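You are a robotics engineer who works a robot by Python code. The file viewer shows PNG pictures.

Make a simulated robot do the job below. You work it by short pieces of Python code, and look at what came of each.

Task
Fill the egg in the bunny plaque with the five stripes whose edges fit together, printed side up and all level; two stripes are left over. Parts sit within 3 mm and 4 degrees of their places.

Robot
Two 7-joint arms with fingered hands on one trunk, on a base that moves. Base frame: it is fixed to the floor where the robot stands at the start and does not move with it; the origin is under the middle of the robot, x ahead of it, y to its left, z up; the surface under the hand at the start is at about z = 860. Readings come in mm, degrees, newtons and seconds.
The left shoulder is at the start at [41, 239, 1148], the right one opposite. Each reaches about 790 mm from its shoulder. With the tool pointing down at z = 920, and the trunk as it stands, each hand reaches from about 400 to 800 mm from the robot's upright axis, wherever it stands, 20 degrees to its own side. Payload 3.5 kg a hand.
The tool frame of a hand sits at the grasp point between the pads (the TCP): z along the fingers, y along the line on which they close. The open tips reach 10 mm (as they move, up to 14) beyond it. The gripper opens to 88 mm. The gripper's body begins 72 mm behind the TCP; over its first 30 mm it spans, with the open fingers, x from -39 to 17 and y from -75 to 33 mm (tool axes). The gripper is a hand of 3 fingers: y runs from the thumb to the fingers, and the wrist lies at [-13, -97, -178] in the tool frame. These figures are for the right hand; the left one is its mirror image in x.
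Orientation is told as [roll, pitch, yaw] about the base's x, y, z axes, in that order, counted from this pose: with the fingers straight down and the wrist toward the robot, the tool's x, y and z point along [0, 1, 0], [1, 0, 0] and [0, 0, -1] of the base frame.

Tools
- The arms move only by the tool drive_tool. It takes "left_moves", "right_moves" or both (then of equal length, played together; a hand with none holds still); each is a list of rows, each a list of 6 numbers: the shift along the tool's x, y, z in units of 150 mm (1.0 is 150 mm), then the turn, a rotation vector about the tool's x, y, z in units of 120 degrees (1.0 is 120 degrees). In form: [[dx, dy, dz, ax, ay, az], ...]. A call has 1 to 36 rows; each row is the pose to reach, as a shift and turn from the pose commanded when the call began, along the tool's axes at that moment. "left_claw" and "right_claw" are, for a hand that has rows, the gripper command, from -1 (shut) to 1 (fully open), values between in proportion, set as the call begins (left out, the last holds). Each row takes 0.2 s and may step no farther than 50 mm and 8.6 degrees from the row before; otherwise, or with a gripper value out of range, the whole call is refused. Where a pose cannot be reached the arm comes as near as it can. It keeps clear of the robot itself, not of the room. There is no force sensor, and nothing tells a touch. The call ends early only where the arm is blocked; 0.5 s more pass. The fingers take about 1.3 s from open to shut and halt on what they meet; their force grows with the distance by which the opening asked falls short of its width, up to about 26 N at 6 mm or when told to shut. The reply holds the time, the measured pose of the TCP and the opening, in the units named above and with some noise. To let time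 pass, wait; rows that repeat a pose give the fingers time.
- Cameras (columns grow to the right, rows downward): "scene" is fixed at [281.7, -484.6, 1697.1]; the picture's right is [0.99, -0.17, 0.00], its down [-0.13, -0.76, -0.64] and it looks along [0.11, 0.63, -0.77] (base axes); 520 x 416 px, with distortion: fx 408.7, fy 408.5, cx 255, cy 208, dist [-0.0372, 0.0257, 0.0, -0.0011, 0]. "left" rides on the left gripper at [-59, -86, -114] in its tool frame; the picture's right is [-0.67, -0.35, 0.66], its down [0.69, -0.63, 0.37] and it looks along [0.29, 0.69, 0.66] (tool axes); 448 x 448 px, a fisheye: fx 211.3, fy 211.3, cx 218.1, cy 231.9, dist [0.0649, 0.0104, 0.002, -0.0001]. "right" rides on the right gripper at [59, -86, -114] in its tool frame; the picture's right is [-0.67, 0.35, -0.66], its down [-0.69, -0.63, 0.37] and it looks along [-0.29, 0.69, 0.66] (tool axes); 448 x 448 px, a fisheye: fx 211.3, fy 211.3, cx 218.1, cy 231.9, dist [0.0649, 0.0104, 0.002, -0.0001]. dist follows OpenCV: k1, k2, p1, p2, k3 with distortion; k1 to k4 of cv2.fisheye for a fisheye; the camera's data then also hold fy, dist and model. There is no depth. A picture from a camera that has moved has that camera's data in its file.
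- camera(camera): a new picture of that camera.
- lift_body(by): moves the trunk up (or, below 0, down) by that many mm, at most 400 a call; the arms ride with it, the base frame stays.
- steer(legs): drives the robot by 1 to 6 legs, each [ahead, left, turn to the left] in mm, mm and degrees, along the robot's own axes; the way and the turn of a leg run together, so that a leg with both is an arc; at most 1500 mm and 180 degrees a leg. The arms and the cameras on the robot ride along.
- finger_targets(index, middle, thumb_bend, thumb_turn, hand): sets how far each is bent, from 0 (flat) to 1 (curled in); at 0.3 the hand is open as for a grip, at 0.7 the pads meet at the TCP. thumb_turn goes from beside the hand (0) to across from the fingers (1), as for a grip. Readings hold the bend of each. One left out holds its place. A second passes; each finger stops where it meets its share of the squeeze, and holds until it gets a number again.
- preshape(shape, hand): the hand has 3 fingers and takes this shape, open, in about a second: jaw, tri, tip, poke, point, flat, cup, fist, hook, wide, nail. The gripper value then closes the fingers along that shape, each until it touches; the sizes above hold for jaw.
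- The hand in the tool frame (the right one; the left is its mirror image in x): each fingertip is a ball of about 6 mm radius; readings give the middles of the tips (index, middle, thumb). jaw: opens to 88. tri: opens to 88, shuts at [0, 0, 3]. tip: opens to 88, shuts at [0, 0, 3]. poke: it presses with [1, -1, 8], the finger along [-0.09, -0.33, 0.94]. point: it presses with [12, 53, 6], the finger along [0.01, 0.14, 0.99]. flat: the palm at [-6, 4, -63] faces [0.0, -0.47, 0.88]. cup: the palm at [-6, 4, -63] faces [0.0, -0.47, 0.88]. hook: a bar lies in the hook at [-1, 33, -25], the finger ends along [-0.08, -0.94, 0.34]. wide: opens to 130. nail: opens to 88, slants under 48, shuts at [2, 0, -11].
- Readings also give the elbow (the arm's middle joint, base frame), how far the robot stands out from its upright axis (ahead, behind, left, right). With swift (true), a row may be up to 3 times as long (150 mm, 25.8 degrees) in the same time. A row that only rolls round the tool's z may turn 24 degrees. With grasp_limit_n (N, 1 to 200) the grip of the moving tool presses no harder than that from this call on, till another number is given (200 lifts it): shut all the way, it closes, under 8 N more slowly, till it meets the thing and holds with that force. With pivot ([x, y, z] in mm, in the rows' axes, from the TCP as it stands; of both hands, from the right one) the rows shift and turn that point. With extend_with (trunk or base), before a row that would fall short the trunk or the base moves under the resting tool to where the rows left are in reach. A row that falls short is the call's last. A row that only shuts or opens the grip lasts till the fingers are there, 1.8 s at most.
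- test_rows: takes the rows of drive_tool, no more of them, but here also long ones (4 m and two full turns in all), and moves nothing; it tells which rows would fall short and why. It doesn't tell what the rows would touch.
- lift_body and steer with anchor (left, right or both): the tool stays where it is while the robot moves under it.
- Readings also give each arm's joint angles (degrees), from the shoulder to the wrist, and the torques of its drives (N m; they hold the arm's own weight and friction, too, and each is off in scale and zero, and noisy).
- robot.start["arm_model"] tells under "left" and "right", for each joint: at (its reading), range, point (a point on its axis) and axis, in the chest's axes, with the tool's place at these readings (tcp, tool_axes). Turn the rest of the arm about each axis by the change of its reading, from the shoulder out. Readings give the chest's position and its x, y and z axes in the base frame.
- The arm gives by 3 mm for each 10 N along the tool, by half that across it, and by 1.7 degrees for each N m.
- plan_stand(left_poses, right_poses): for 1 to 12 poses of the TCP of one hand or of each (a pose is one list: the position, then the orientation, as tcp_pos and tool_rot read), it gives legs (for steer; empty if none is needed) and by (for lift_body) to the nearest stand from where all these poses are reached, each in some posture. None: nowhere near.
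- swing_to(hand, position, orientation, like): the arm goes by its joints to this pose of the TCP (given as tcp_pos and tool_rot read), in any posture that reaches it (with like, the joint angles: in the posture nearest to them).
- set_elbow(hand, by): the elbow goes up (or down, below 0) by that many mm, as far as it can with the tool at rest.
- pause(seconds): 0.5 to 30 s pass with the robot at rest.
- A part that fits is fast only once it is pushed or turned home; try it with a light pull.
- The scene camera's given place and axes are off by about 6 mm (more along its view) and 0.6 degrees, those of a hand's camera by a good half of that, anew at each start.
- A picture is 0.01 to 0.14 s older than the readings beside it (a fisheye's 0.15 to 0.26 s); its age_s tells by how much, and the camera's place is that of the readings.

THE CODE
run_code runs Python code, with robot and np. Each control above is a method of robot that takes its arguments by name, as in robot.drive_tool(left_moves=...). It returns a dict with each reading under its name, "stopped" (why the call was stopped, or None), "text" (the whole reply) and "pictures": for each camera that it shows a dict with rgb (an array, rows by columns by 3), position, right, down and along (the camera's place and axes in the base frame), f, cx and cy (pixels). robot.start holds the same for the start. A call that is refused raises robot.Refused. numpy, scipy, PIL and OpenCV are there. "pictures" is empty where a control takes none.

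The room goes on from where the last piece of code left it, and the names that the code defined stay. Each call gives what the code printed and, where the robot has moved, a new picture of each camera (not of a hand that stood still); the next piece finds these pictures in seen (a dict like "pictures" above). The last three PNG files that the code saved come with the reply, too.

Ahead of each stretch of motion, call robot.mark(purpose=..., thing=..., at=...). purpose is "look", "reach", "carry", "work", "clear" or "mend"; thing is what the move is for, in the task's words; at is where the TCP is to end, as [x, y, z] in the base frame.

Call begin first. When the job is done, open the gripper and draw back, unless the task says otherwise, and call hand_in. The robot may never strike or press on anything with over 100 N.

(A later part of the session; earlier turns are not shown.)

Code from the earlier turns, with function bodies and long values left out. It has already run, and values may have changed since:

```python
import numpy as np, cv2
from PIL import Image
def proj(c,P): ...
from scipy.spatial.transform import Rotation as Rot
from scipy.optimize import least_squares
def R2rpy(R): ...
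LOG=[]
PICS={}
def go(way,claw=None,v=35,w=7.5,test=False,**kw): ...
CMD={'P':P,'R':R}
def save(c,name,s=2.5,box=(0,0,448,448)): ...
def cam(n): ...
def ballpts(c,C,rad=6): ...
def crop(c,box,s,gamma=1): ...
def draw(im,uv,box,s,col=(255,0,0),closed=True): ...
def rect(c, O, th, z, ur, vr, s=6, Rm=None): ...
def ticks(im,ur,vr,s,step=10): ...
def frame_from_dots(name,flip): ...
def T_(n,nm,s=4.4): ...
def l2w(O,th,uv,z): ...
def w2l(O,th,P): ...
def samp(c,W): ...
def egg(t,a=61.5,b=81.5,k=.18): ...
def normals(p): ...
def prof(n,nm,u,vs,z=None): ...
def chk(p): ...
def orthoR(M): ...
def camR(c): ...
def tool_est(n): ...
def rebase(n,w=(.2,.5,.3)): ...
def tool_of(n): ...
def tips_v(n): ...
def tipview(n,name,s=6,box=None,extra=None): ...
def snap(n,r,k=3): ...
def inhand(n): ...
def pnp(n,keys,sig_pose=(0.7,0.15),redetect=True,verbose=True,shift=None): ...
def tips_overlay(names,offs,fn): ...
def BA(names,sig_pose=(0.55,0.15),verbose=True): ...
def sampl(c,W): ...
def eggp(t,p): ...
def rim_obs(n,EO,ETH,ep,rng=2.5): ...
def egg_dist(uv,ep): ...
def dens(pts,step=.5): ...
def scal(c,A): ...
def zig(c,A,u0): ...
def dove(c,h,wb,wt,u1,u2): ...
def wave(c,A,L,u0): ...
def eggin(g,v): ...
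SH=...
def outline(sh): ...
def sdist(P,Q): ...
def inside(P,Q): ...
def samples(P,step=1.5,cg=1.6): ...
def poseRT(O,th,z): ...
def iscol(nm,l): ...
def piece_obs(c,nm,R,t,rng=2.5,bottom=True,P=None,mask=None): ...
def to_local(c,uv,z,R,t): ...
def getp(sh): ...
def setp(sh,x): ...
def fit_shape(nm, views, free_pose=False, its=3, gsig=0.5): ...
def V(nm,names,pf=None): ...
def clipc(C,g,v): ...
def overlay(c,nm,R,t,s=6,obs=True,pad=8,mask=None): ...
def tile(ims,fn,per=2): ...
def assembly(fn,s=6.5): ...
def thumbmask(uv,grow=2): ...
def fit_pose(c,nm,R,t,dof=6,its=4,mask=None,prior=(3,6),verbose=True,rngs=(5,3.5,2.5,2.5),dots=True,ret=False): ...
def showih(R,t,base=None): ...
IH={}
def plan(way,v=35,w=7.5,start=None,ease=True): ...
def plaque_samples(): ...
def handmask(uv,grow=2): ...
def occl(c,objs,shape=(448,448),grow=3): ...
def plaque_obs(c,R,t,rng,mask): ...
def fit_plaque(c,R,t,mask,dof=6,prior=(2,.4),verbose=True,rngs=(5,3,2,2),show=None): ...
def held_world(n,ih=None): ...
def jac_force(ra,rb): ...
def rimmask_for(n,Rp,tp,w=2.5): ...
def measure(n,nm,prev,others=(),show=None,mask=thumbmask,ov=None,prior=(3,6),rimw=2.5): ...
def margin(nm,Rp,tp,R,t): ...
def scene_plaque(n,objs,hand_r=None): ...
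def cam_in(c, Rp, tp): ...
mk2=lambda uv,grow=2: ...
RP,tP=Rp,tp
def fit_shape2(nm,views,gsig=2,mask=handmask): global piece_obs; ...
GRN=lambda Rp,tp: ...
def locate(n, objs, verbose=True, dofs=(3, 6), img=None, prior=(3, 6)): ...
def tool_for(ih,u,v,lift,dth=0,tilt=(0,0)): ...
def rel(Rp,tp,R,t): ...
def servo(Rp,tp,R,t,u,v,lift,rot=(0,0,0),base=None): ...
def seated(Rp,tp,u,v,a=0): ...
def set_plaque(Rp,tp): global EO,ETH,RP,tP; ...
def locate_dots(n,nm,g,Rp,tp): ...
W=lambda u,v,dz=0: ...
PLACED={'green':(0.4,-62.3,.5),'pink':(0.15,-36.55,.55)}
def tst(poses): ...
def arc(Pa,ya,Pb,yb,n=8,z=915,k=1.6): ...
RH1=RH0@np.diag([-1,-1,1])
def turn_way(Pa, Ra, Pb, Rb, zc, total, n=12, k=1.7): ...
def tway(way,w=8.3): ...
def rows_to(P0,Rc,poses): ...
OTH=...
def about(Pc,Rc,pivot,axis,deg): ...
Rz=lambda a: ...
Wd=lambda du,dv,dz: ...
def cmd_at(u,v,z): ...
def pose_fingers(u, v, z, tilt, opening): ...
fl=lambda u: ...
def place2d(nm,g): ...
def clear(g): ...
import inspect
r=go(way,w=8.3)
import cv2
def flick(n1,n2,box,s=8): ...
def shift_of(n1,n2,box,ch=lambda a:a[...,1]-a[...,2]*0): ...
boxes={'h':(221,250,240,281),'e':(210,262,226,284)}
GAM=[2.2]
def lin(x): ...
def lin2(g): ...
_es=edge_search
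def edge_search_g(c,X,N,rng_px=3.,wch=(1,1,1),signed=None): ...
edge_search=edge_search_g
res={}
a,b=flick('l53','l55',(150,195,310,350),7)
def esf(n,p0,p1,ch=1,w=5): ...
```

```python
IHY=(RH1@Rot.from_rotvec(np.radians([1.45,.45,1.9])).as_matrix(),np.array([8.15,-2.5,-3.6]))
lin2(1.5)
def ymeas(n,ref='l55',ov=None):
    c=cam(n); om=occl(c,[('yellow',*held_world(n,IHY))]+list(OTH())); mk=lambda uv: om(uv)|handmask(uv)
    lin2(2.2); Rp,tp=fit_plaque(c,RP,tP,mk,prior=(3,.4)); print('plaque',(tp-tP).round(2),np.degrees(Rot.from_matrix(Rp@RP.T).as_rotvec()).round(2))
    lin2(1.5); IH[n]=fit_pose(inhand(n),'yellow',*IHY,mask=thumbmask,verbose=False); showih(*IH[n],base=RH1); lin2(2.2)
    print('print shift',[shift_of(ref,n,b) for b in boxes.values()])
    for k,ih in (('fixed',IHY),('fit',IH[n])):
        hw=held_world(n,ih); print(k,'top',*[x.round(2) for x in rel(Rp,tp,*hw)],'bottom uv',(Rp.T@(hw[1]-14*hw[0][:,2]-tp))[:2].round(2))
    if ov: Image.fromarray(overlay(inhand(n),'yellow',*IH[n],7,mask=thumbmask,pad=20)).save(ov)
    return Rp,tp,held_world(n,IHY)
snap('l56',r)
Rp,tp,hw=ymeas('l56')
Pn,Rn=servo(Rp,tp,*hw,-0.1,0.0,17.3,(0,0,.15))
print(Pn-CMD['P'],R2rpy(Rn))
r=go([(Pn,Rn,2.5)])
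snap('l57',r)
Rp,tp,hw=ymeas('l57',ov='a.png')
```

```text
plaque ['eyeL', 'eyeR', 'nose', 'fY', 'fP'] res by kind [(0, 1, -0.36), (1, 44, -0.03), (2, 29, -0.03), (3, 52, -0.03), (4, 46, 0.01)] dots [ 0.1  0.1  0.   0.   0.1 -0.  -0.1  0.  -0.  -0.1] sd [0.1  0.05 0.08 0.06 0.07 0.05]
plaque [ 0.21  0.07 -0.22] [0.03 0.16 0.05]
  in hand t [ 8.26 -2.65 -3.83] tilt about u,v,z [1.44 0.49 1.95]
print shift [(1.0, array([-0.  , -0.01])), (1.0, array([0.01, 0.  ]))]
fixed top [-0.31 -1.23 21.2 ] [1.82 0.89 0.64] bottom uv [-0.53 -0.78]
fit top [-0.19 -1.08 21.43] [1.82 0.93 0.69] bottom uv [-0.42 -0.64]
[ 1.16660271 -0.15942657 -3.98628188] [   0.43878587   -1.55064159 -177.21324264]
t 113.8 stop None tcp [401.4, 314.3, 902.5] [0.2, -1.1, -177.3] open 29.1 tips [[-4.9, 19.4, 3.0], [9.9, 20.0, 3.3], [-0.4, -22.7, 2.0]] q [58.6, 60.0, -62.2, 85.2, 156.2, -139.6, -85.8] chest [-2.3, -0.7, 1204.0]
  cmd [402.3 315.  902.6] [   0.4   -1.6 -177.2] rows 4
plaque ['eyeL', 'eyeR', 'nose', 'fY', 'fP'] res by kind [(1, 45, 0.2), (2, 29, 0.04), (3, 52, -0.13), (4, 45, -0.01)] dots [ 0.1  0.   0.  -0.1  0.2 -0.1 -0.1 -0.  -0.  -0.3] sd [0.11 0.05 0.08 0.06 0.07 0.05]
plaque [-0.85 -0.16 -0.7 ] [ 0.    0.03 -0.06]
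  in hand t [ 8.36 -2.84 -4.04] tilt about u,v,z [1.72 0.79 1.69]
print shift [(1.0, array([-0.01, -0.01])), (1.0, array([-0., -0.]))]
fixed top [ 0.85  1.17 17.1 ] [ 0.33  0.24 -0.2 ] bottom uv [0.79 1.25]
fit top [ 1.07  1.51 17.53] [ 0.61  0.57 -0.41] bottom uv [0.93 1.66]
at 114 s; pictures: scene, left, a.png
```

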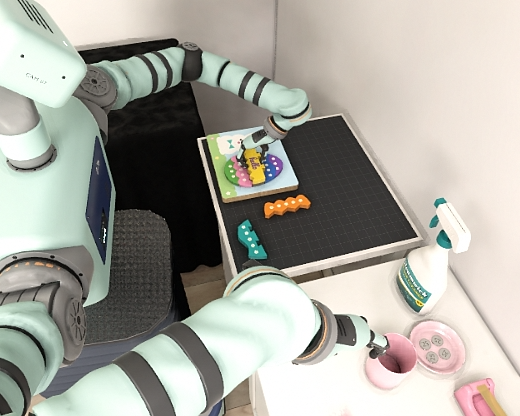

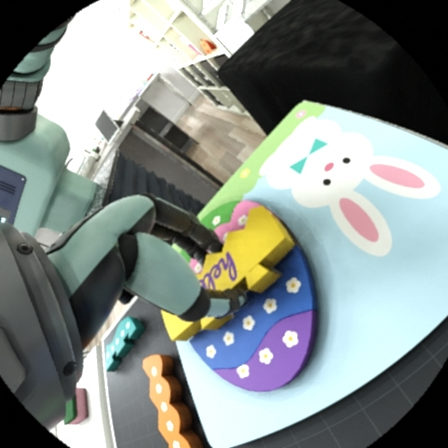

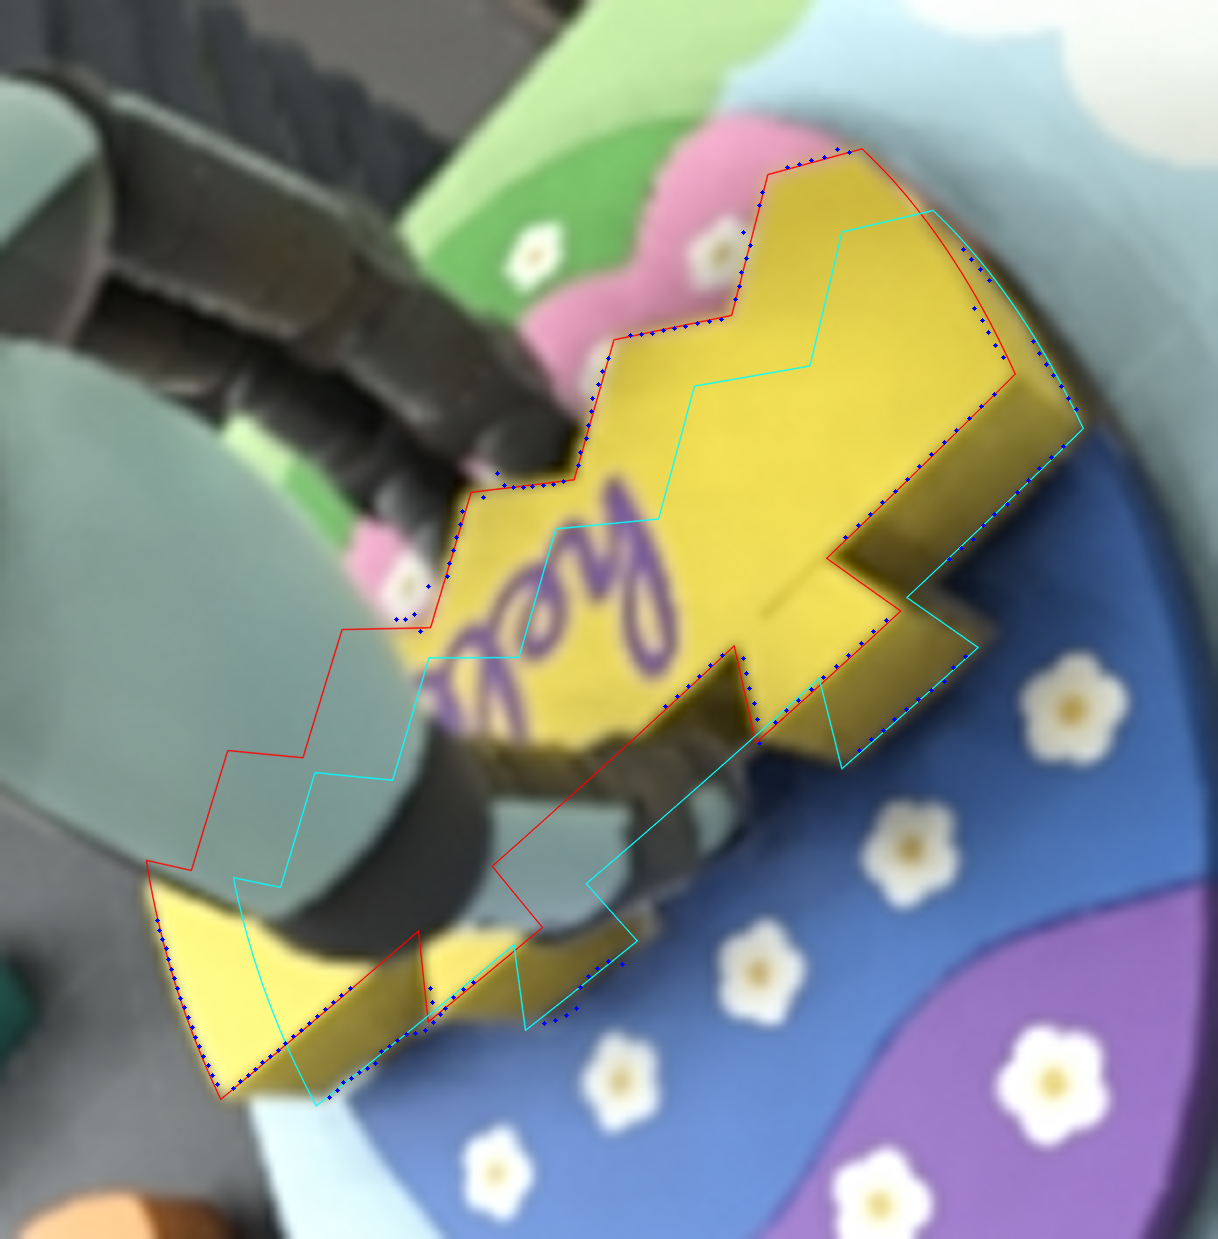

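```python
Pn,Rn=servo(Rp,tp,*hw,-0.1,0.05,15.4,(0,0,.15))
print(Pn-CMD['P'],R2rpy(Rn))
r=go([(Pn,Rn,1.2)])
snap('l58',r)
Rp,tp,hw=ymeas('l58',ov='a.png')
```

```text
[-1.27248957  0.82495333 -1.72779516] [   0.68808962   -1.86994339 -176.87403621]
t 114.7 stop None tcp [398.9, 315.2, 900.0] [0.5, -1.9, -176.6] open 29.4 tips [[-5.6, 17.5, 2.9], [8.9, 20.7, 2.9], [2.4, -22.1, 1.7]] q [58.3, 60.2, -62.2, 84.8, 156.7, -139.5, -86.1] chest [-2.4, -0.6, 1204.0]
  cmd [401.  315.8 900.8] [   0.7   -1.9 -176.9] rows 4
plaque ['eyeL', 'eyeR', 'nose', 'fY', 'fP'] res by kind [(1, 44, 0.17), (2, 29, 0.04), (3, 52, -0.1), (4, 40, 0.0)] dots [ 0.1  0.   0.   0.   0.1 -0.  -0.1  0.   0.  -0.2] sd [0.11 0.06 0.07 0.06 0.07 0.05]
plaque [-1.62 -0.76 -1.4 ] [0.08 0.17 0.12]
  in hand t [ 9.36 -2.46 -3.86] tilt about u,v,z [ 1.42  0.85 -0.45]
print shift [(0.98, array([-0.69,  1.21])), (0.994, array([-0.68,  0.77]))]
fixed top [-0.88 -0.17 15.45] [-0.29 -0.12  0.28] bottom uv [-0.85 -0.24]
fit top [ 0.33 -0.23 15.72] [-0.31  0.24 -2.08] bottom uv [ 0.27 -0.31]
at 115 s; pictures: scene, a.png
```

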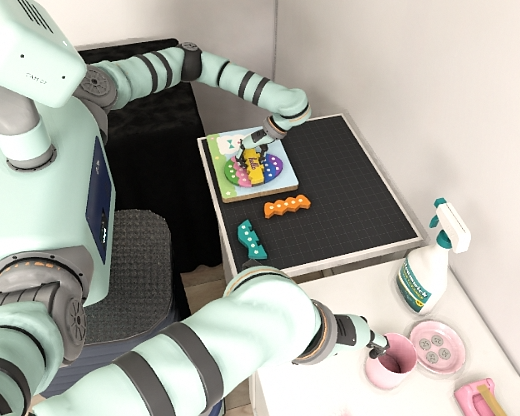

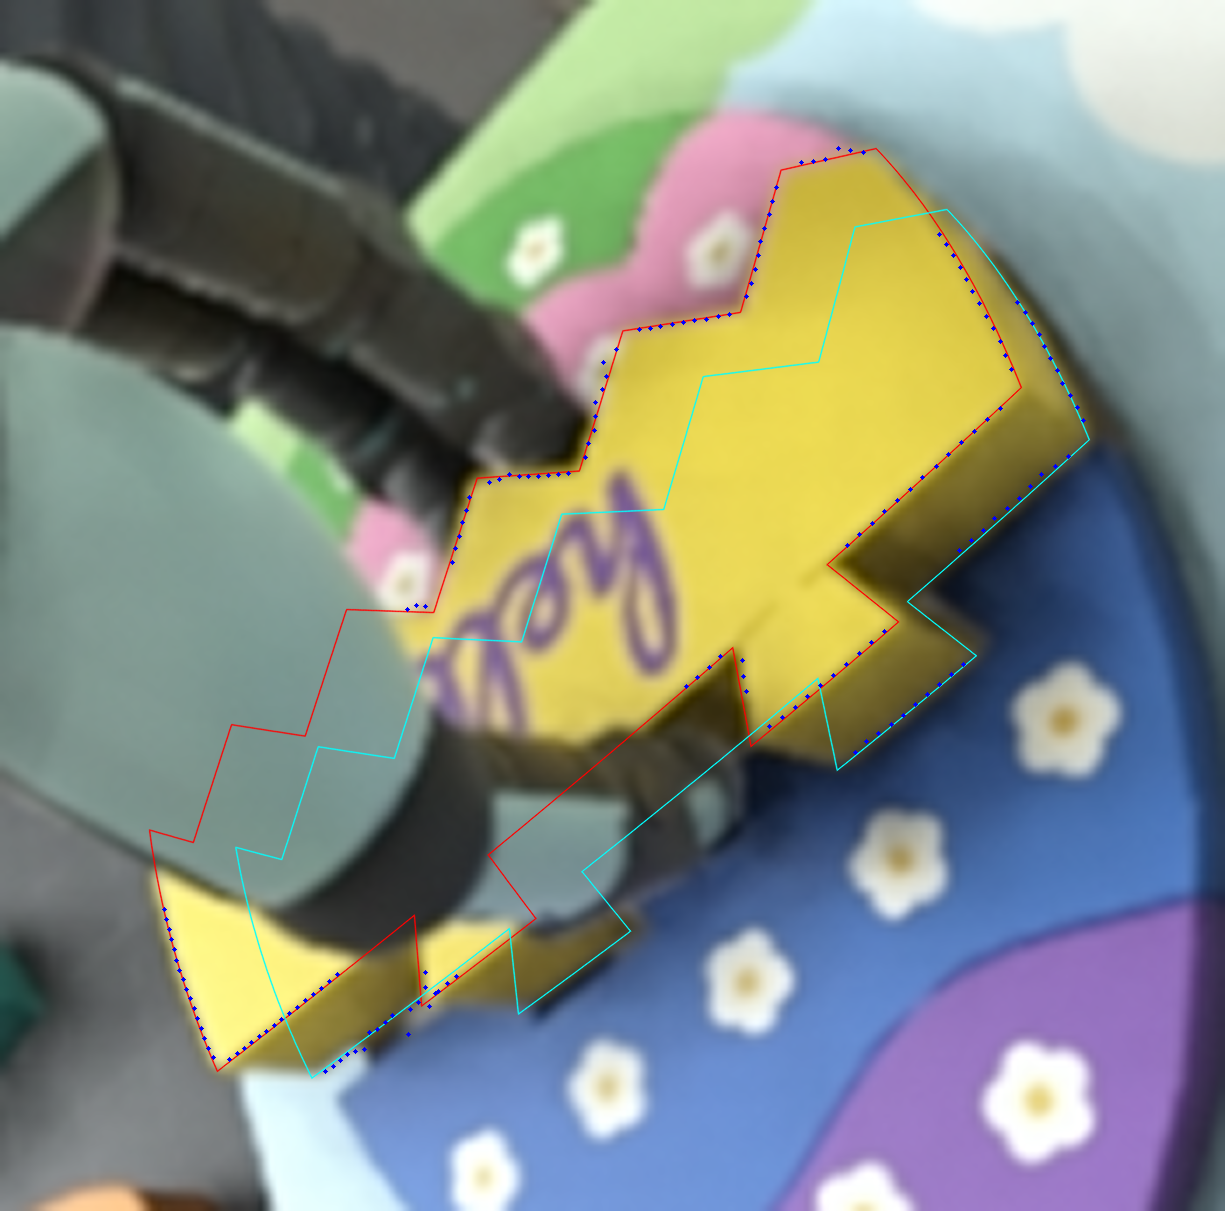

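```python
print(jac_force(LOG[-2],LOG[-1])); print(jac_force(LOG[-3],LOG[-2]))
for L in LOG[-4:]: print(L['left_bend'],L['left_fingertips'],L['left_joint torques'])
rr=robot.camera(camera='left'); print(rr['text'])
snap('l59',r)
Rp,tp,hw=ymeas('l59',ref='l58',ov='a.png')
save(PICS['l59'],'b.png',7,(150,190,330,370))
```

```text
dtau [-0.31  0.95 -0.24  0.22  0.04  0.01 -0.01] Jz [0.34 0.13 0.22 0.04 0.05 0.   0.01] F [-2.8  1.4  2.3]
None
dtau [-0.79  0.02  0.21 -0.03 -0.07  0.03 -0.01] Jz [0.34 0.13 0.22 0.04 0.05 0.   0.01] F [-0.3  0.2 -0.9]
None
[0.58, 0.57, 0.56, 1.0] [[-4.9, 19.4, 3.0], [9.9, 20.0, 3.3], [-0.4, -22.7, 2.0]] [24.36, 4.55, 3.75, 3.09, -0.1, 0.13, 0.04]
[0.58, 0.57, 0.56, 1.0] [[-4.9, 19.4, 3.0], [9.9, 20.0, 3.3], [-0.4, -22.7, 2.0]] [18.4, 6.67, 5.45, 1.66, 0.31, -0.04, 0.04]
[0.58, 0.57, 0.56, 1.0] [[-4.9, 19.4, 3.0], [9.9, 20.0, 3.3], [-0.4, -22.7, 2.0]] [17.61, 6.69, 5.66, 1.63, 0.24, -0.01, 0.03]
[0.59, 0.57, 0.56, 1.0] [[-5.6, 17.5, 2.9], [8.9, 20.7, 2.9], [2.4, -22.1, 1.7]] [17.3, 7.64, 5.42, 1.85, 0.28, 0.0, 0.02]
taken
plaque ['eyeL', 'eyeR', 'nose', 'fY', 'fP'] res by kind [(1, 44, 0.15), (2, 29, 0.04), (3, 52, -0.09), (4, 40, -0.0)] dots [ 0.1  0.   0.   0.   0.1 -0.  -0.1  0.   0.  -0.2] sd [0.11 0.06 0.07 0.06 0.07 0.06]
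plaque [-1.62 -0.76 -1.37] [0.08 0.16 0.12]
  in hand t [ 9.36 -2.48 -3.87] tilt about u,v,z [ 1.42  0.83 -0.43]
print shift [(1.0, array([0., 0.])), (1.0, array([0., 0.]))]
fixed top [-0.88 -0.16 15.42] [-0.3  -0.12  0.28] bottom uv [-0.85 -0.23]
fit top [ 0.32 -0.2  15.71] [-0.32  0.22 -2.05] bottom uv [ 0.26 -0.28]
at 115 s; pictures: a.png, b.png
```

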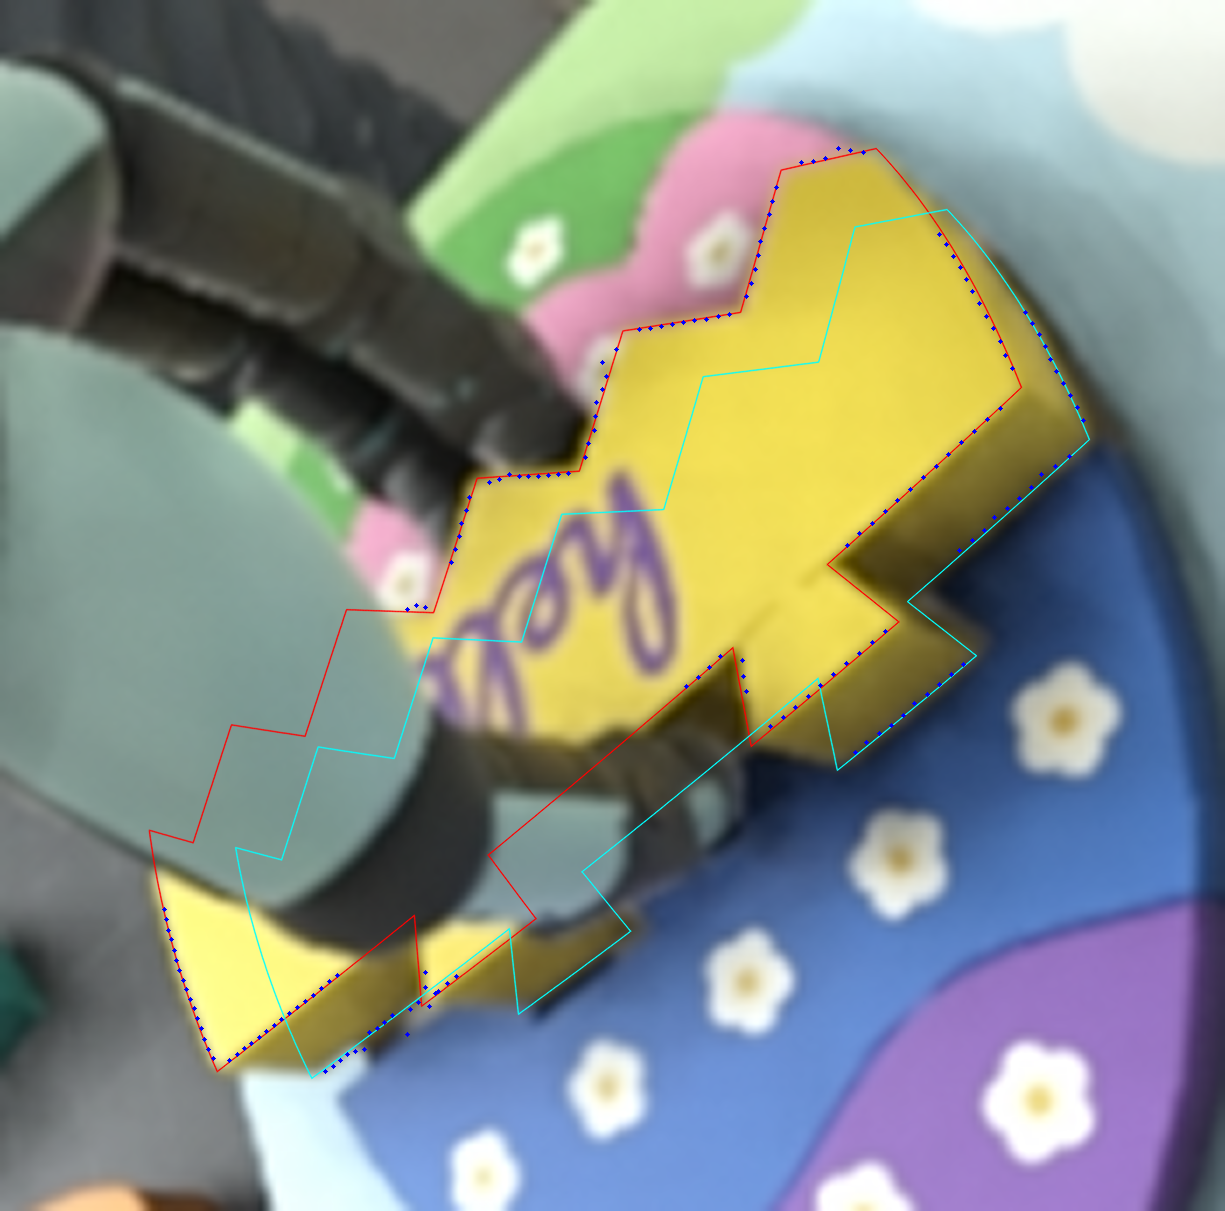

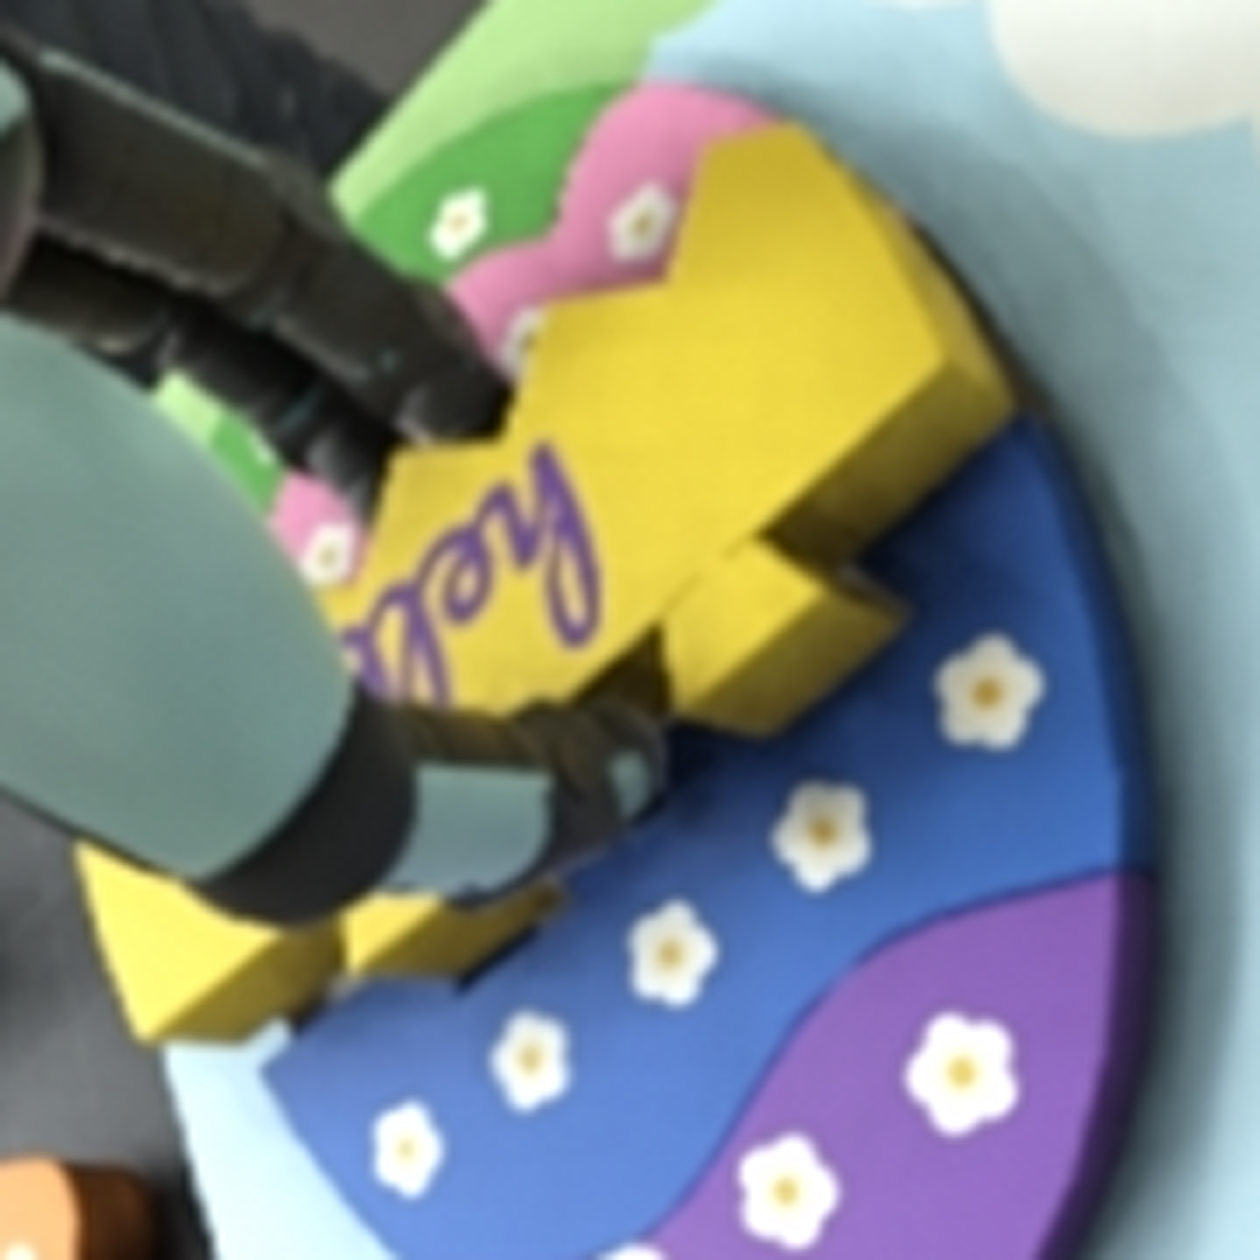

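```python
QP={}
for k,b in boxes.items():
    uv=np.array([[(b[0]+b[2]-1)/2,(b[1]+b[3]-1)/2]]); QP[k]=np.r_[to_local(inhand('l56'),uv,np.zeros(1),*IHY)[0][:2],0]
IHY0=IHY; 
def track(n,ref='l56'):
    # in-hand pose: the change of the edge fit since ref, its shift corrected by the print
    dR=IH[ref][0].T@IH[n][0]; R_=IHY0[0]@dR; t_=IHY0[1]+(IH[n][1]-IH[ref][1])
    ch=inhand(n); e=[]
    for k,b in boxes.items():
        uv=np.array([(b[0]+b[2]-1)/2,(b[1]+b[3]-1)/2])+shift_of(ref,n,b)[1]
        e.append(to_local(ch,uv[None],np.zeros(1),R_,t_)[0][:2]-QP[k][:2])
    e=np.array(e); print('print corr',e.round(2).tolist())
    return R_,t_+R_[:,:2]@e.mean(0)
IHY=track('l59'); showih(*IHY,base=RH1)
hw=held_world('l59',IHY); print(*[x.round(2) for x in rel(Rp,tp,*hw)])
Pn,Rn=servo(Rp,tp,*hw,-0.1,0.0,15.2,(0,0,.15))
print(Pn-CMD['P'],R2rpy(Rn))
r=go([(Pn,Rn,1.2)],w=1.2)
snap('l60',r)
Rp,tp,hw=ymeas('l60',ref='l59',ov='a.png')
```

```text
print corr [[-0.32, -0.11], [-0.3, 0.05]]
  in hand t [ 8.93 -2.31 -3.65] tilt about u,v,z [ 1.43  0.79 -0.48]
[-0.1  -0.37 15.48] [-0.31  0.18 -2.1 ]
[ 0.02401632 -0.02811725 -0.31462916] [   0.86106513   -1.55567581 -174.63052405]
t 115.6 stop None tcp [399.2, 315.0, 901.4] [0.6, -1.6, -174.5] open 29.5 tips [[-5.6, 17.5, 2.9], [8.4, 20.0, 2.6], [1.1, -22.1, 2.2]] q [57.6, 60.6, -61.5, 85.1, 156.2, -137.9, -85.5] chest [-2.4, -0.7, 1204.0]
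  cmd [401.  315.8 900.5] [   0.9   -1.6 -174.6] rows 4
plaque ['eyeL', 'eyeR', 'nose', 'fY', 'fP'] res by kind [(1, 42, 0.08), (2, 29, 0.06), (3, 53, -0.08), (4, 37, 0.0)] dots [ 0.1  0.  -0.   0.   0.1 -0.  -0.1  0.   0.  -0.2] sd [0.11 0.06 0.07 0.06 0.07 0.06]
plaque [ 0.22 -0.49  0.1 ] [0.04 0.13 0.39]
  in hand t [ 9.   -2.49 -3.39] tilt about u,v,z [0.8  0.79 1.16]
print shift [(0.987, array([ 0.4 , -0.37])), (0.994, array([ 0.42, -0.09]))]
fixed top [ 0.18 -1.69 15.17] [-0.04  0.11 -0.24] bottom uv [ 0.15 -1.7 ]
fit top [ 0.25 -1.51 14.91] [-0.68  0.12  1.39] bottom uv [ 0.22 -1.68]
at 116 s; pictures: scene, a.png
```

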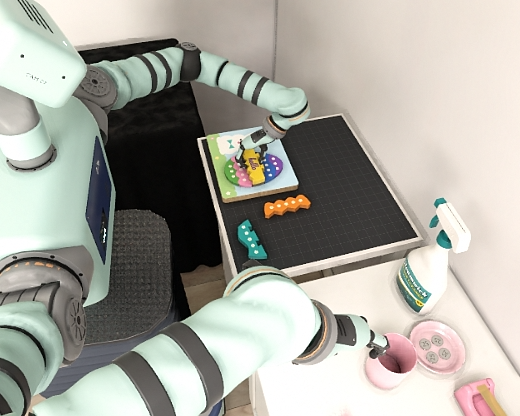

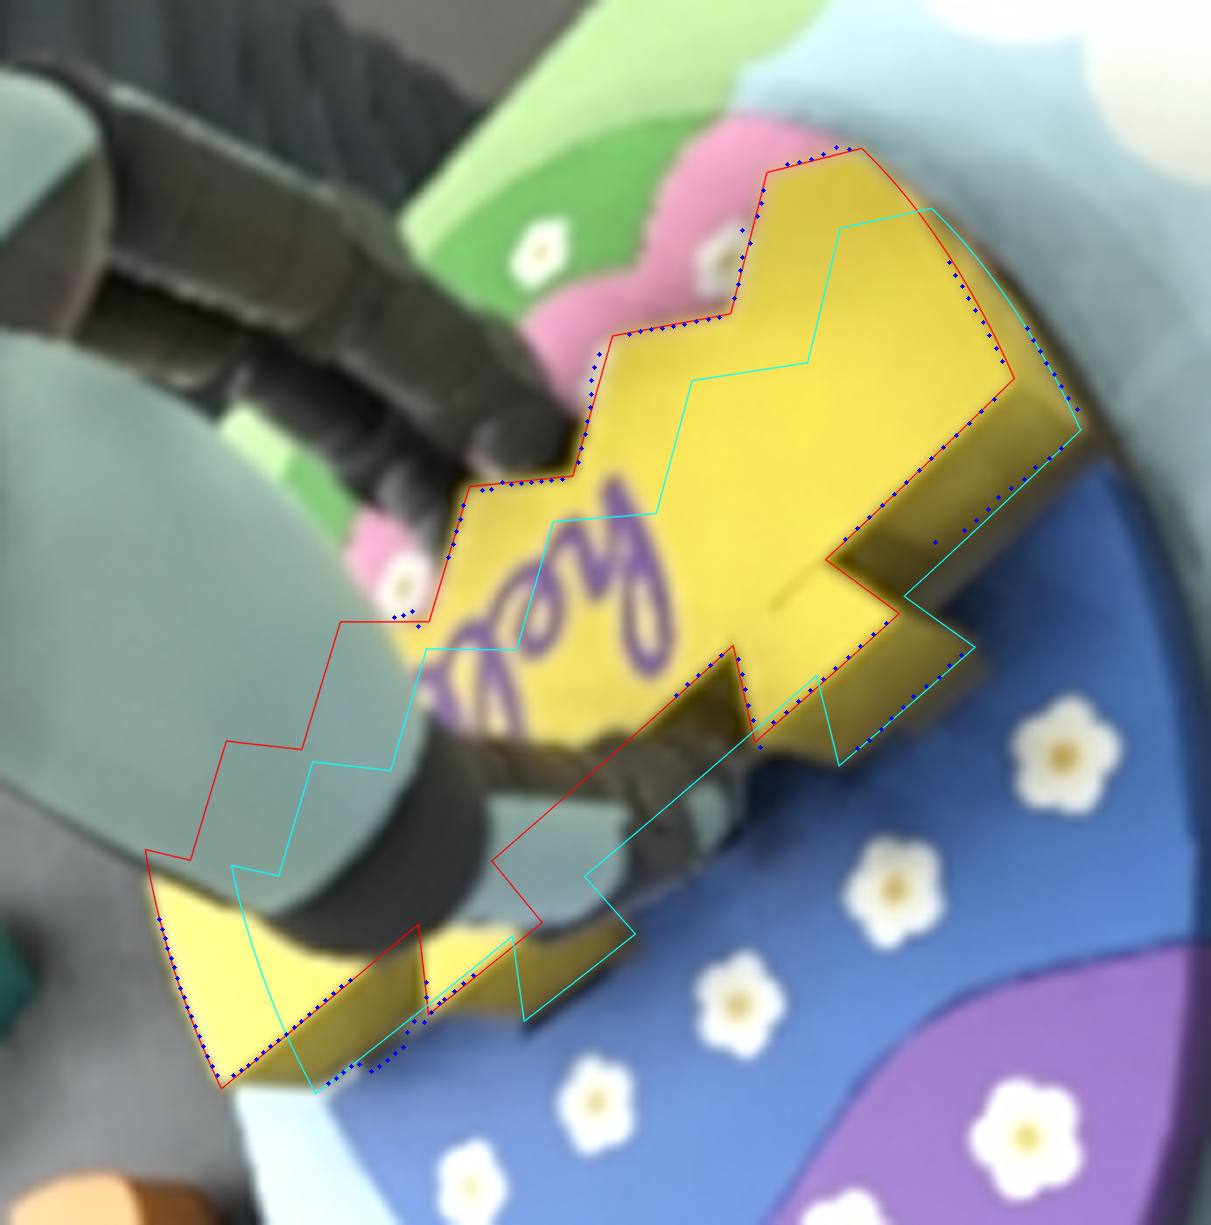

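```python
PL={}
for n in ['l56','l57','l59','l60']:
    c=cam(n); om=occl(c,[('yellow',*held_world(n,IH[n]))]+list(OTH())); mk=lambda uv: om(uv)|handmask(uv)
    PL[n]=fit_plaque(c,RP,tP,mk,prior=(3,.4))
    for nm in ['blue','purple']:
        try: print(n,nm,locate_dots(n,nm,PLACED[nm],*PL[n]))
        except Exception as e: print('err',e)
print(jac_force(LOG[-2],LOG[-1]),jac_force(LOG[-3],LOG[-1]))
save(PICS['l60'],'b.png',8,(160,220,320,365))
```

```text
plaque ['eyeL', 'eyeR', 'nose', 'fY', 'fP'] res by kind [(0, 1, -0.36), (1, 44, -0.03), (2, 29, -0.03), (3, 52, -0.03), (4, 46, 0.01)] dots [ 0.1  0.1  0.   0.   0.1 -0.  -0.1  0.  -0.  -0.1] sd [0.1  0.05 0.08 0.06 0.07 0.05]
l56 blue (array([-0.07, 35.88,  0.15]), 'scale', np.float64(1.0), 5)
l56 purple (array([ 0.12, 61.05,  0.43]), 'scale', np.float64(1.0015), 3)
plaque ['eyeL', 'eyeR', 'nose', 'fY', 'fP'] res by kind [(1, 45, 0.2), (2, 29, 0.04), (3, 52, -0.13), (4, 45, -0.01)] dots [ 0.1  0.   0.  -0.1  0.2 -0.1 -0.1 -0.  -0.  -0.3] sd [0.11 0.05 0.08 0.06 0.07 0.05]
l57 blue (array([-0.22, 35.93,  0.17]), 'scale', np.float64(1.0019), 4)
l57 purple (array([ 0.01, 61.11,  0.54]), 'scale', np.float64(1.0019), 3)
plaque ['eyeL', 'eyeR', 'nose', 'fY', 'fP'] res by kind [(1, 44, 0.16), (2, 30, 0.04), (3, 52, -0.09), (4, 40, -0.0)] dots [ 0.1  0.   0.   0.   0.1 -0.  -0.1  0.   0.  -0.2] sd [0.11 0.06 0.07 0.06 0.07 0.06]
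l59 blue (array([-0.22, 35.9 ,  0.15]), 'scale', np.float64(1.0025), 4)
l59 purple (array([ 0.01, 61.11,  0.47]), 'scale', np.float64(1.0024), 3)
plaque ['eyeL', 'eyeR', 'nose', 'fY', 'fP'] res by kind [(1, 42, 0.08), (2, 29, 0.06), (3, 53, -0.08), (4, 37, 0.0)] dots [ 0.1  0.  -0.   0.   0.1 -0.  -0.1  0.   0.  -0.2] sd [0.11 0.06 0.07 0.06 0.07 0.06]
l60 blue (array([-0.2 , 35.93,  0.1 ]), 'scale', np.float64(1.0005), 5)
l60 purple (array([-0.01, 61.08,  0.47]), 'scale', np.float64(1.0021), 3)
dtau [-0.22 -0.64 -0.03 -0.22 -0.08 -0.01  0.05] Jz [0.34 0.13 0.22 0.05 0.06 0.   0.01] F [ 1.6 -0.7 -2.3]
dtau [-0.53  0.31 -0.27  0.   -0.04  0.    0.04] Jz [0.34 0.13 0.22 0.05 0.06 0.   0.01] F [-1.1  0.7 -0.1]
None None
at 116 s; pictures: b.png
```

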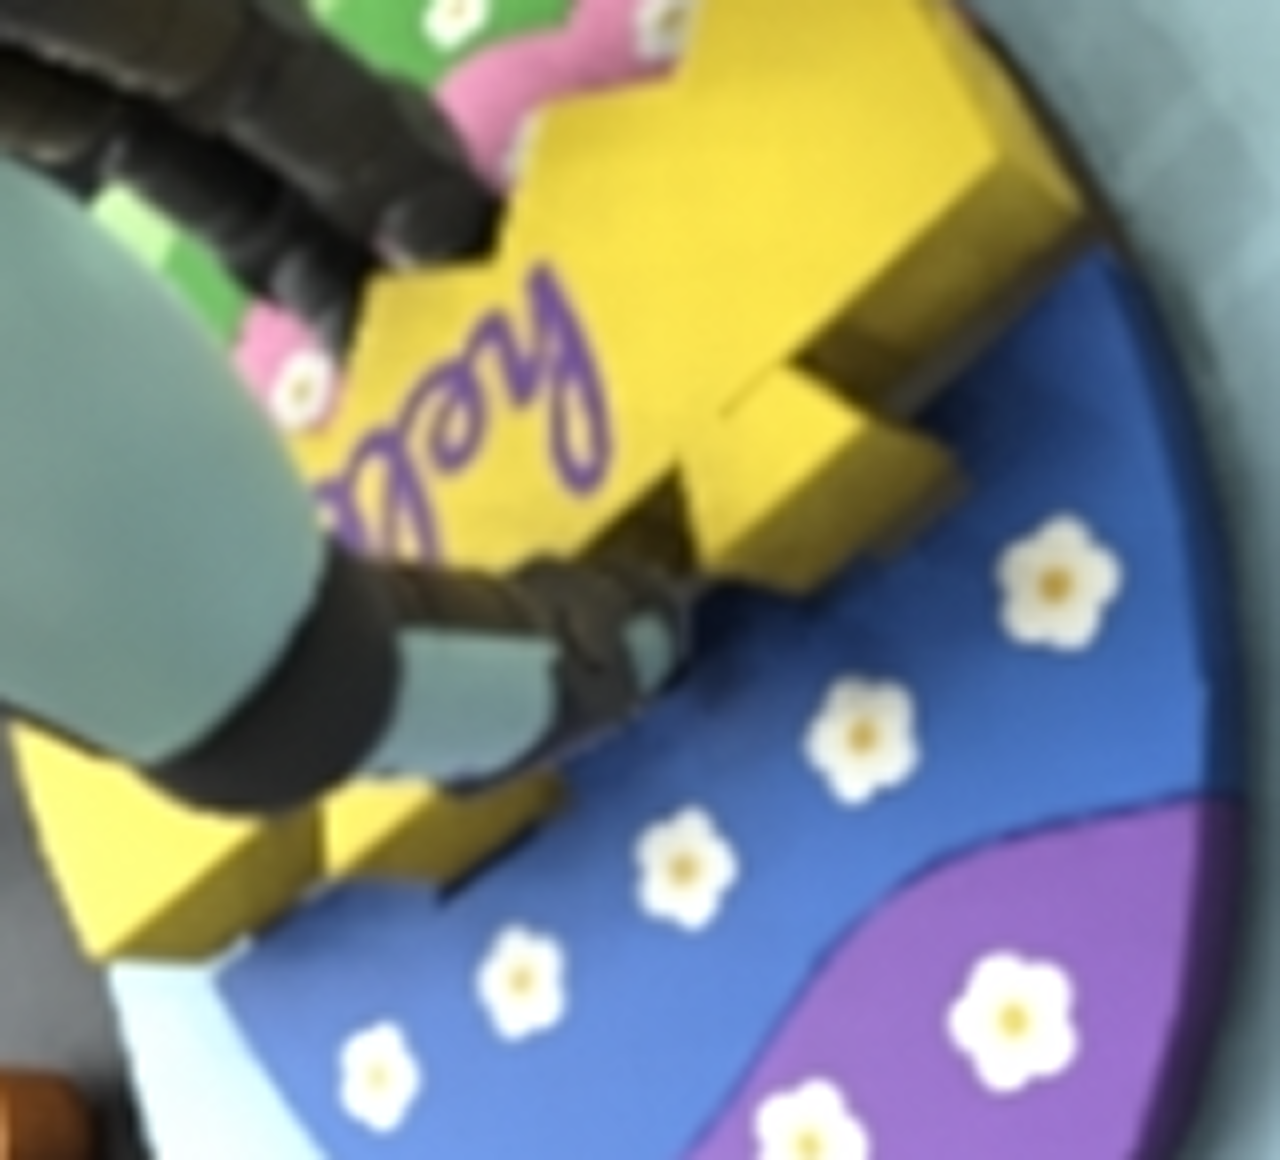

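```python
from PIL import ImageDraw
def planeview(n,Rp,tp,z=9,box=(-68,68,-5,40),s=10,gain=1.0,polys=()):
    c=cam(n); us=np.arange(box[0],box[1],1/s); vs=np.arange(box[3],box[2],-1/s); U,V_=np.meshgrid(us,vs)
    W=np.stack([U,V_,np.full_like(U,z)],-1)@Rp.T+tp; uv=proj(c,W).astype(np.float32)
    im=cv2.remap(c['rgb'].astype(np.float32),uv[...,0],uv[...,1],cv2.INTER_CUBIC); im=(np.clip(im/255,0,1)**gain*255).astype(np.uint8)
    I=Image.fromarray(im); d=ImageDraw.Draw(I); o=Rp.T@(c['position']-tp)
    for X,col in polys:
        Q=o+(X-o)*((z-o[2])/(X[:,2]-o[2]))[:,None]
        pts=[((q[0]-box[0])*s,(box[3]-q[1])*s) for q in Q]
        for p in pts[::1]: d.point(p,fill=col)
    return np.array(I)
def ybottom(n,ih,Rp,tp,z=-14):
    R_,t_=held_world(n,ih); P=outline(SH['yellow']); return (np.c_[P,np.full(len(P),z)]@R_.T+t_-tp)@Rp
TR={n:track(n) for n in ['l56','l57','l59','l60']}
ims=[]
for n in ['l56','l59','l60']:
    B=place2d('blue',np.array([-.2,35.9,.13])); B=np.c_[B,np.full(len(B),9)]
    print(n,*[x.round(2) for x in rel(*PL[n],*held_world(n,TR[n]))])
    ims.append(planeview(n,*PL[n],gain=.6,polys=[(B,(255,0,0)),(ybottom(n,TR[n],*PL[n]),(0,255,255)),(ybottom(n,TR[n],*PL[n],0),(255,0,255))]))
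Image.fromarray(np.vstack(ims)).save('a.png')
print(SH['yellow']); print(SH['blue'])
```

```text
print corr [[0.0, -0.0], [0.0, 0.0]]
print corr [[-0.26, -0.04], [-0.22, -0.04]]
print corr [[-0.32, -0.11], [-0.3, 0.05]]
print corr [[-0.1, 0.02], [-0.04, 0.06]]
l56 [-0.31 -1.23 21.2 ] [1.82 0.89 0.64]
l59 [-0.1  -0.37 15.48] [-0.31  0.19 -2.1 ]
l60 [ 0.07 -1.63 14.68] [-0.67  0.08  1.34]
{'v': np.float64(0.3765323181845119), 'g': np.float64(0.018106119858273158), 'bot': ('zig', [np.float64(-18.393053522321146), np.float64(5.050351529328056), np.float64(6.115748499479235)]), 'top': ('dove', [np.float64(15.58742227497551), np.float64(9.083363450379535), np.float64(11.831395802526409), np.float64(17.47656396067877), np.float64(-30.01952505660601), np.float64(16.02987120656565)])}
{'v': np.float64(33.60958664051066), 'g': np.float64(0.475109678277469), 'bot': ('dove', [np.float64(-19.374995993855304), np.float64(8.84294220515595), np.float64(12.735925468134353), np.float64(19.110611514642812), np.float64(-30.319461173808982), np.float64(15.714293222033593)]), 'top': ('wave', [np.float64(16.79012256559046), np.float64(4.842117123809177), np.float64(68.71982247859006), np.float64(16.80390302216912)])}
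at 116 s; pictures: a.png
```

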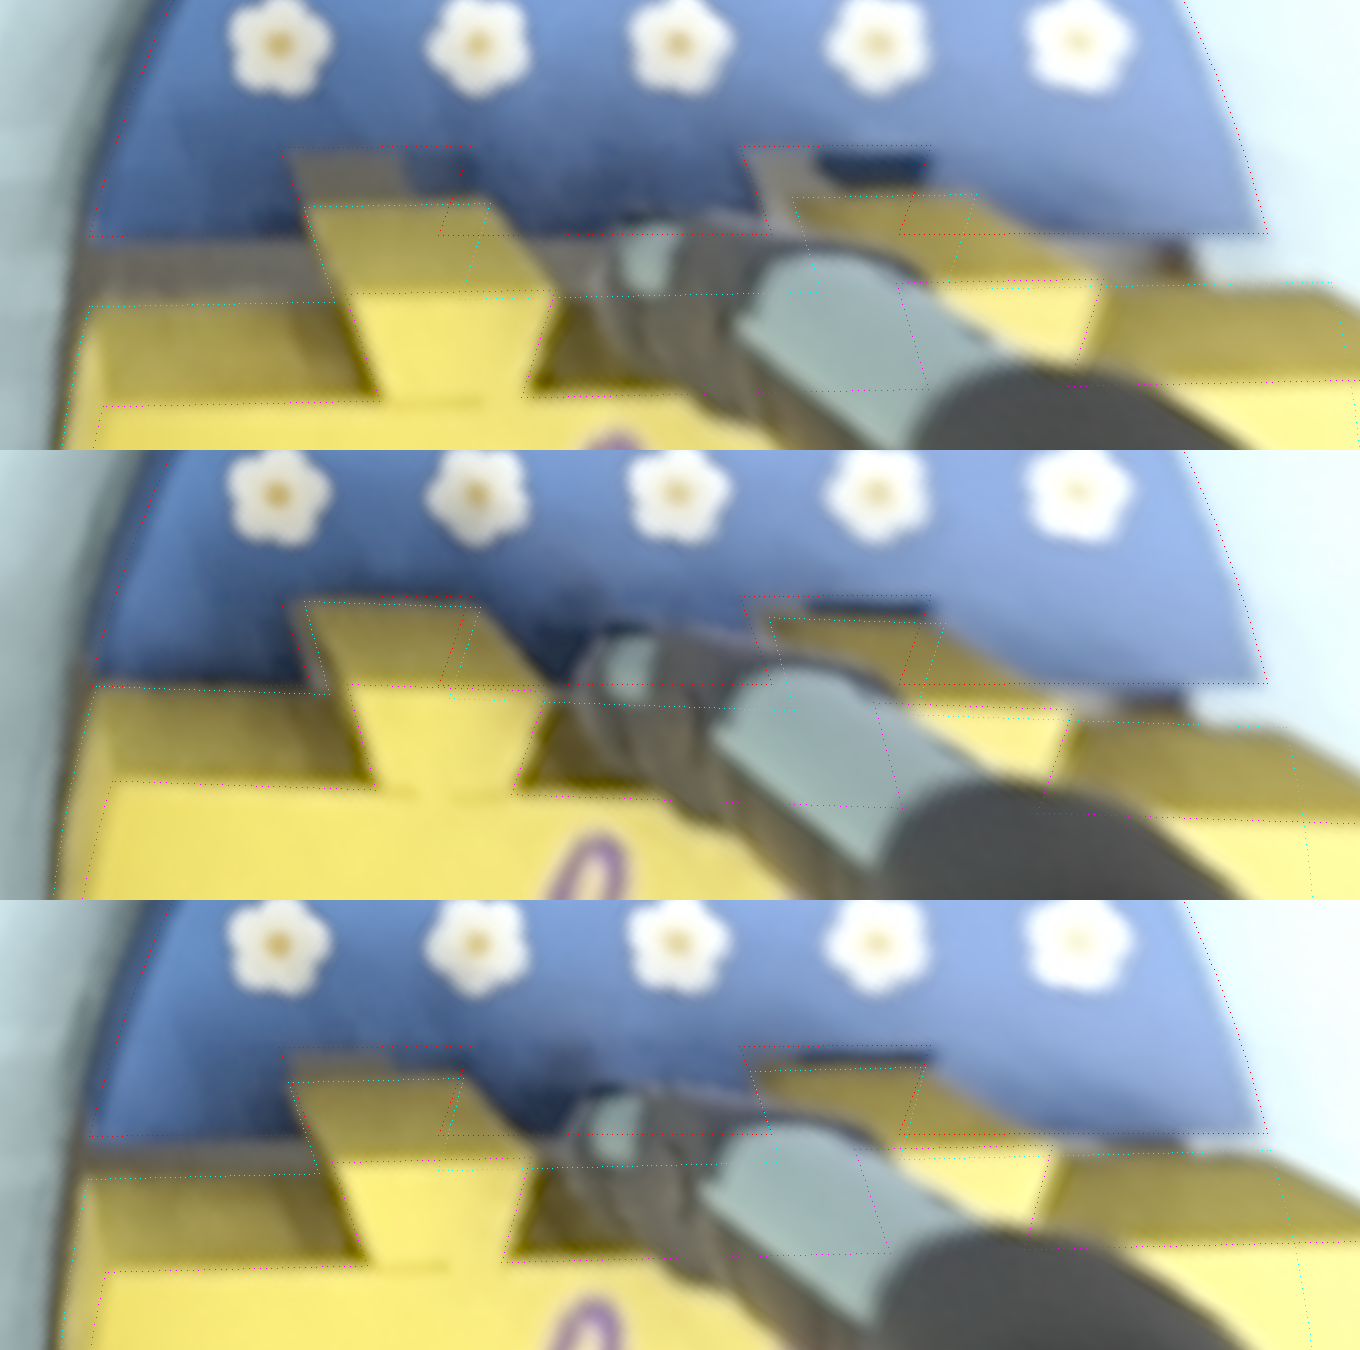

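```python
IHY=TR['l60']; Rp,tp=PL['l60']; hw=held_world('l60',IHY)
Pn,Rn=servo(Rp,tp,*hw,-0.25,-1.2,14.9,(-.2,0,.1))
print(Pn-CMD['P'],R2rpy(Rn))
r=go([(Pn,Rn,1.2)],w=.8)
snap('l61',r)
Rp,tp,hw=ymeas('l61',ref='l60')
def ystate(n,Rp,tp,fn='a.png'):
    TR[n]=track(n); PL[n]=(Rp,tp); hw=held_world(n,TR[n]); showih(*TR[n],base=RH1)
    print(n,'tracked top',*[x.round(2) for x in rel(Rp,tp,*hw)],'bottom uv',(Rp.T@(hw[1]-14*hw[0][:,2]-tp))[:2].round(2))
    B=place2d('blue',np.array(PLACED['blue'])); B=np.c_[B,np.full(len(B),9)]
    Image.fromarray(planeview(n,Rp,tp,box=(-70,85,-50,45),s=9,gain=.6,polys=[(B,(255,0,0)),(ybottom(n,TR[n],Rp,tp),(0,255,255)),(ybottom(n,TR[n],Rp,tp,0),(255,0,255))])).save(fn)
    return hw
hw=ystate('l61',Rp,tp); jac_force(LOG[-2],LOG[-1])
```

```text
[0.63234658 0.39002392 0.19952802] [   0.94573456   -1.08383686 -175.8774622 ]
t 116.5 stop None tcp [398.9, 315.5, 901.4] [0.7, -1.2, -175.6] open 29.5 tips [[-5.6, 17.5, 2.9], [8.4, 20.0, 2.6], [1.1, -22.1, 2.2]] q [57.6, 60.6, -61.3, 85.4, 155.8, -138.2, -86.0] chest [-2.3, -0.7, 1204.0]
  cmd [401.7 316.2 900.7] [   0.9   -1.1 -175.9] rows 4
plaque ['eyeL', 'eyeR', 'nose', 'fY', 'fP'] res by kind [(1, 43, -0.02), (2, 29, 0.01), (3, 52, -0.06), (4, 42, 0.01)] dots [ 0.1  0.1  0.   0.   0.1  0.  -0.1  0.1 -0.1 -0.1] sd [0.11 0.06 0.07 0.06 0.06 0.05]
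plaque [-1.23 -0.64 -0.48] [ 0.04  0.12 -0.05]
  in hand t [ 8.96 -2.85 -3.68] tilt about u,v,z [1.18 1.69 0.99]
print shift [(0.999, array([-0.1 ,  0.04])), (0.999, array([-0.01,  0.07]))]
fixed top [-0.34 -0.43 15.3 ] [-0.27 -0.01  0.67] bottom uv [-0.34 -0.5 ]
fit top [-0.21  0.04 15.81] [0.11 0.93 0.55] bottom uv [-0.44  0.07]
print corr [[-0.29, 0.03], [-0.2, 0.03]]
  in hand t [ 8.6  -2.72 -3.46] tilt about u,v,z [1.19 1.65 0.95]
l61 tracked top [-0.57 -0.08 15.59] [0.12 0.89 0.5 ] bottom uv [-0.78 -0.06]
dtau [ 0.36 -0.09  0.2   0.23  0.03  0.02 -0.01] Jz [0.34 0.13 0.22 0.05 0.06 0.   0.01] F [-0.  -0.4  0.9]
at 116 s; pictures: scene, a.png
```

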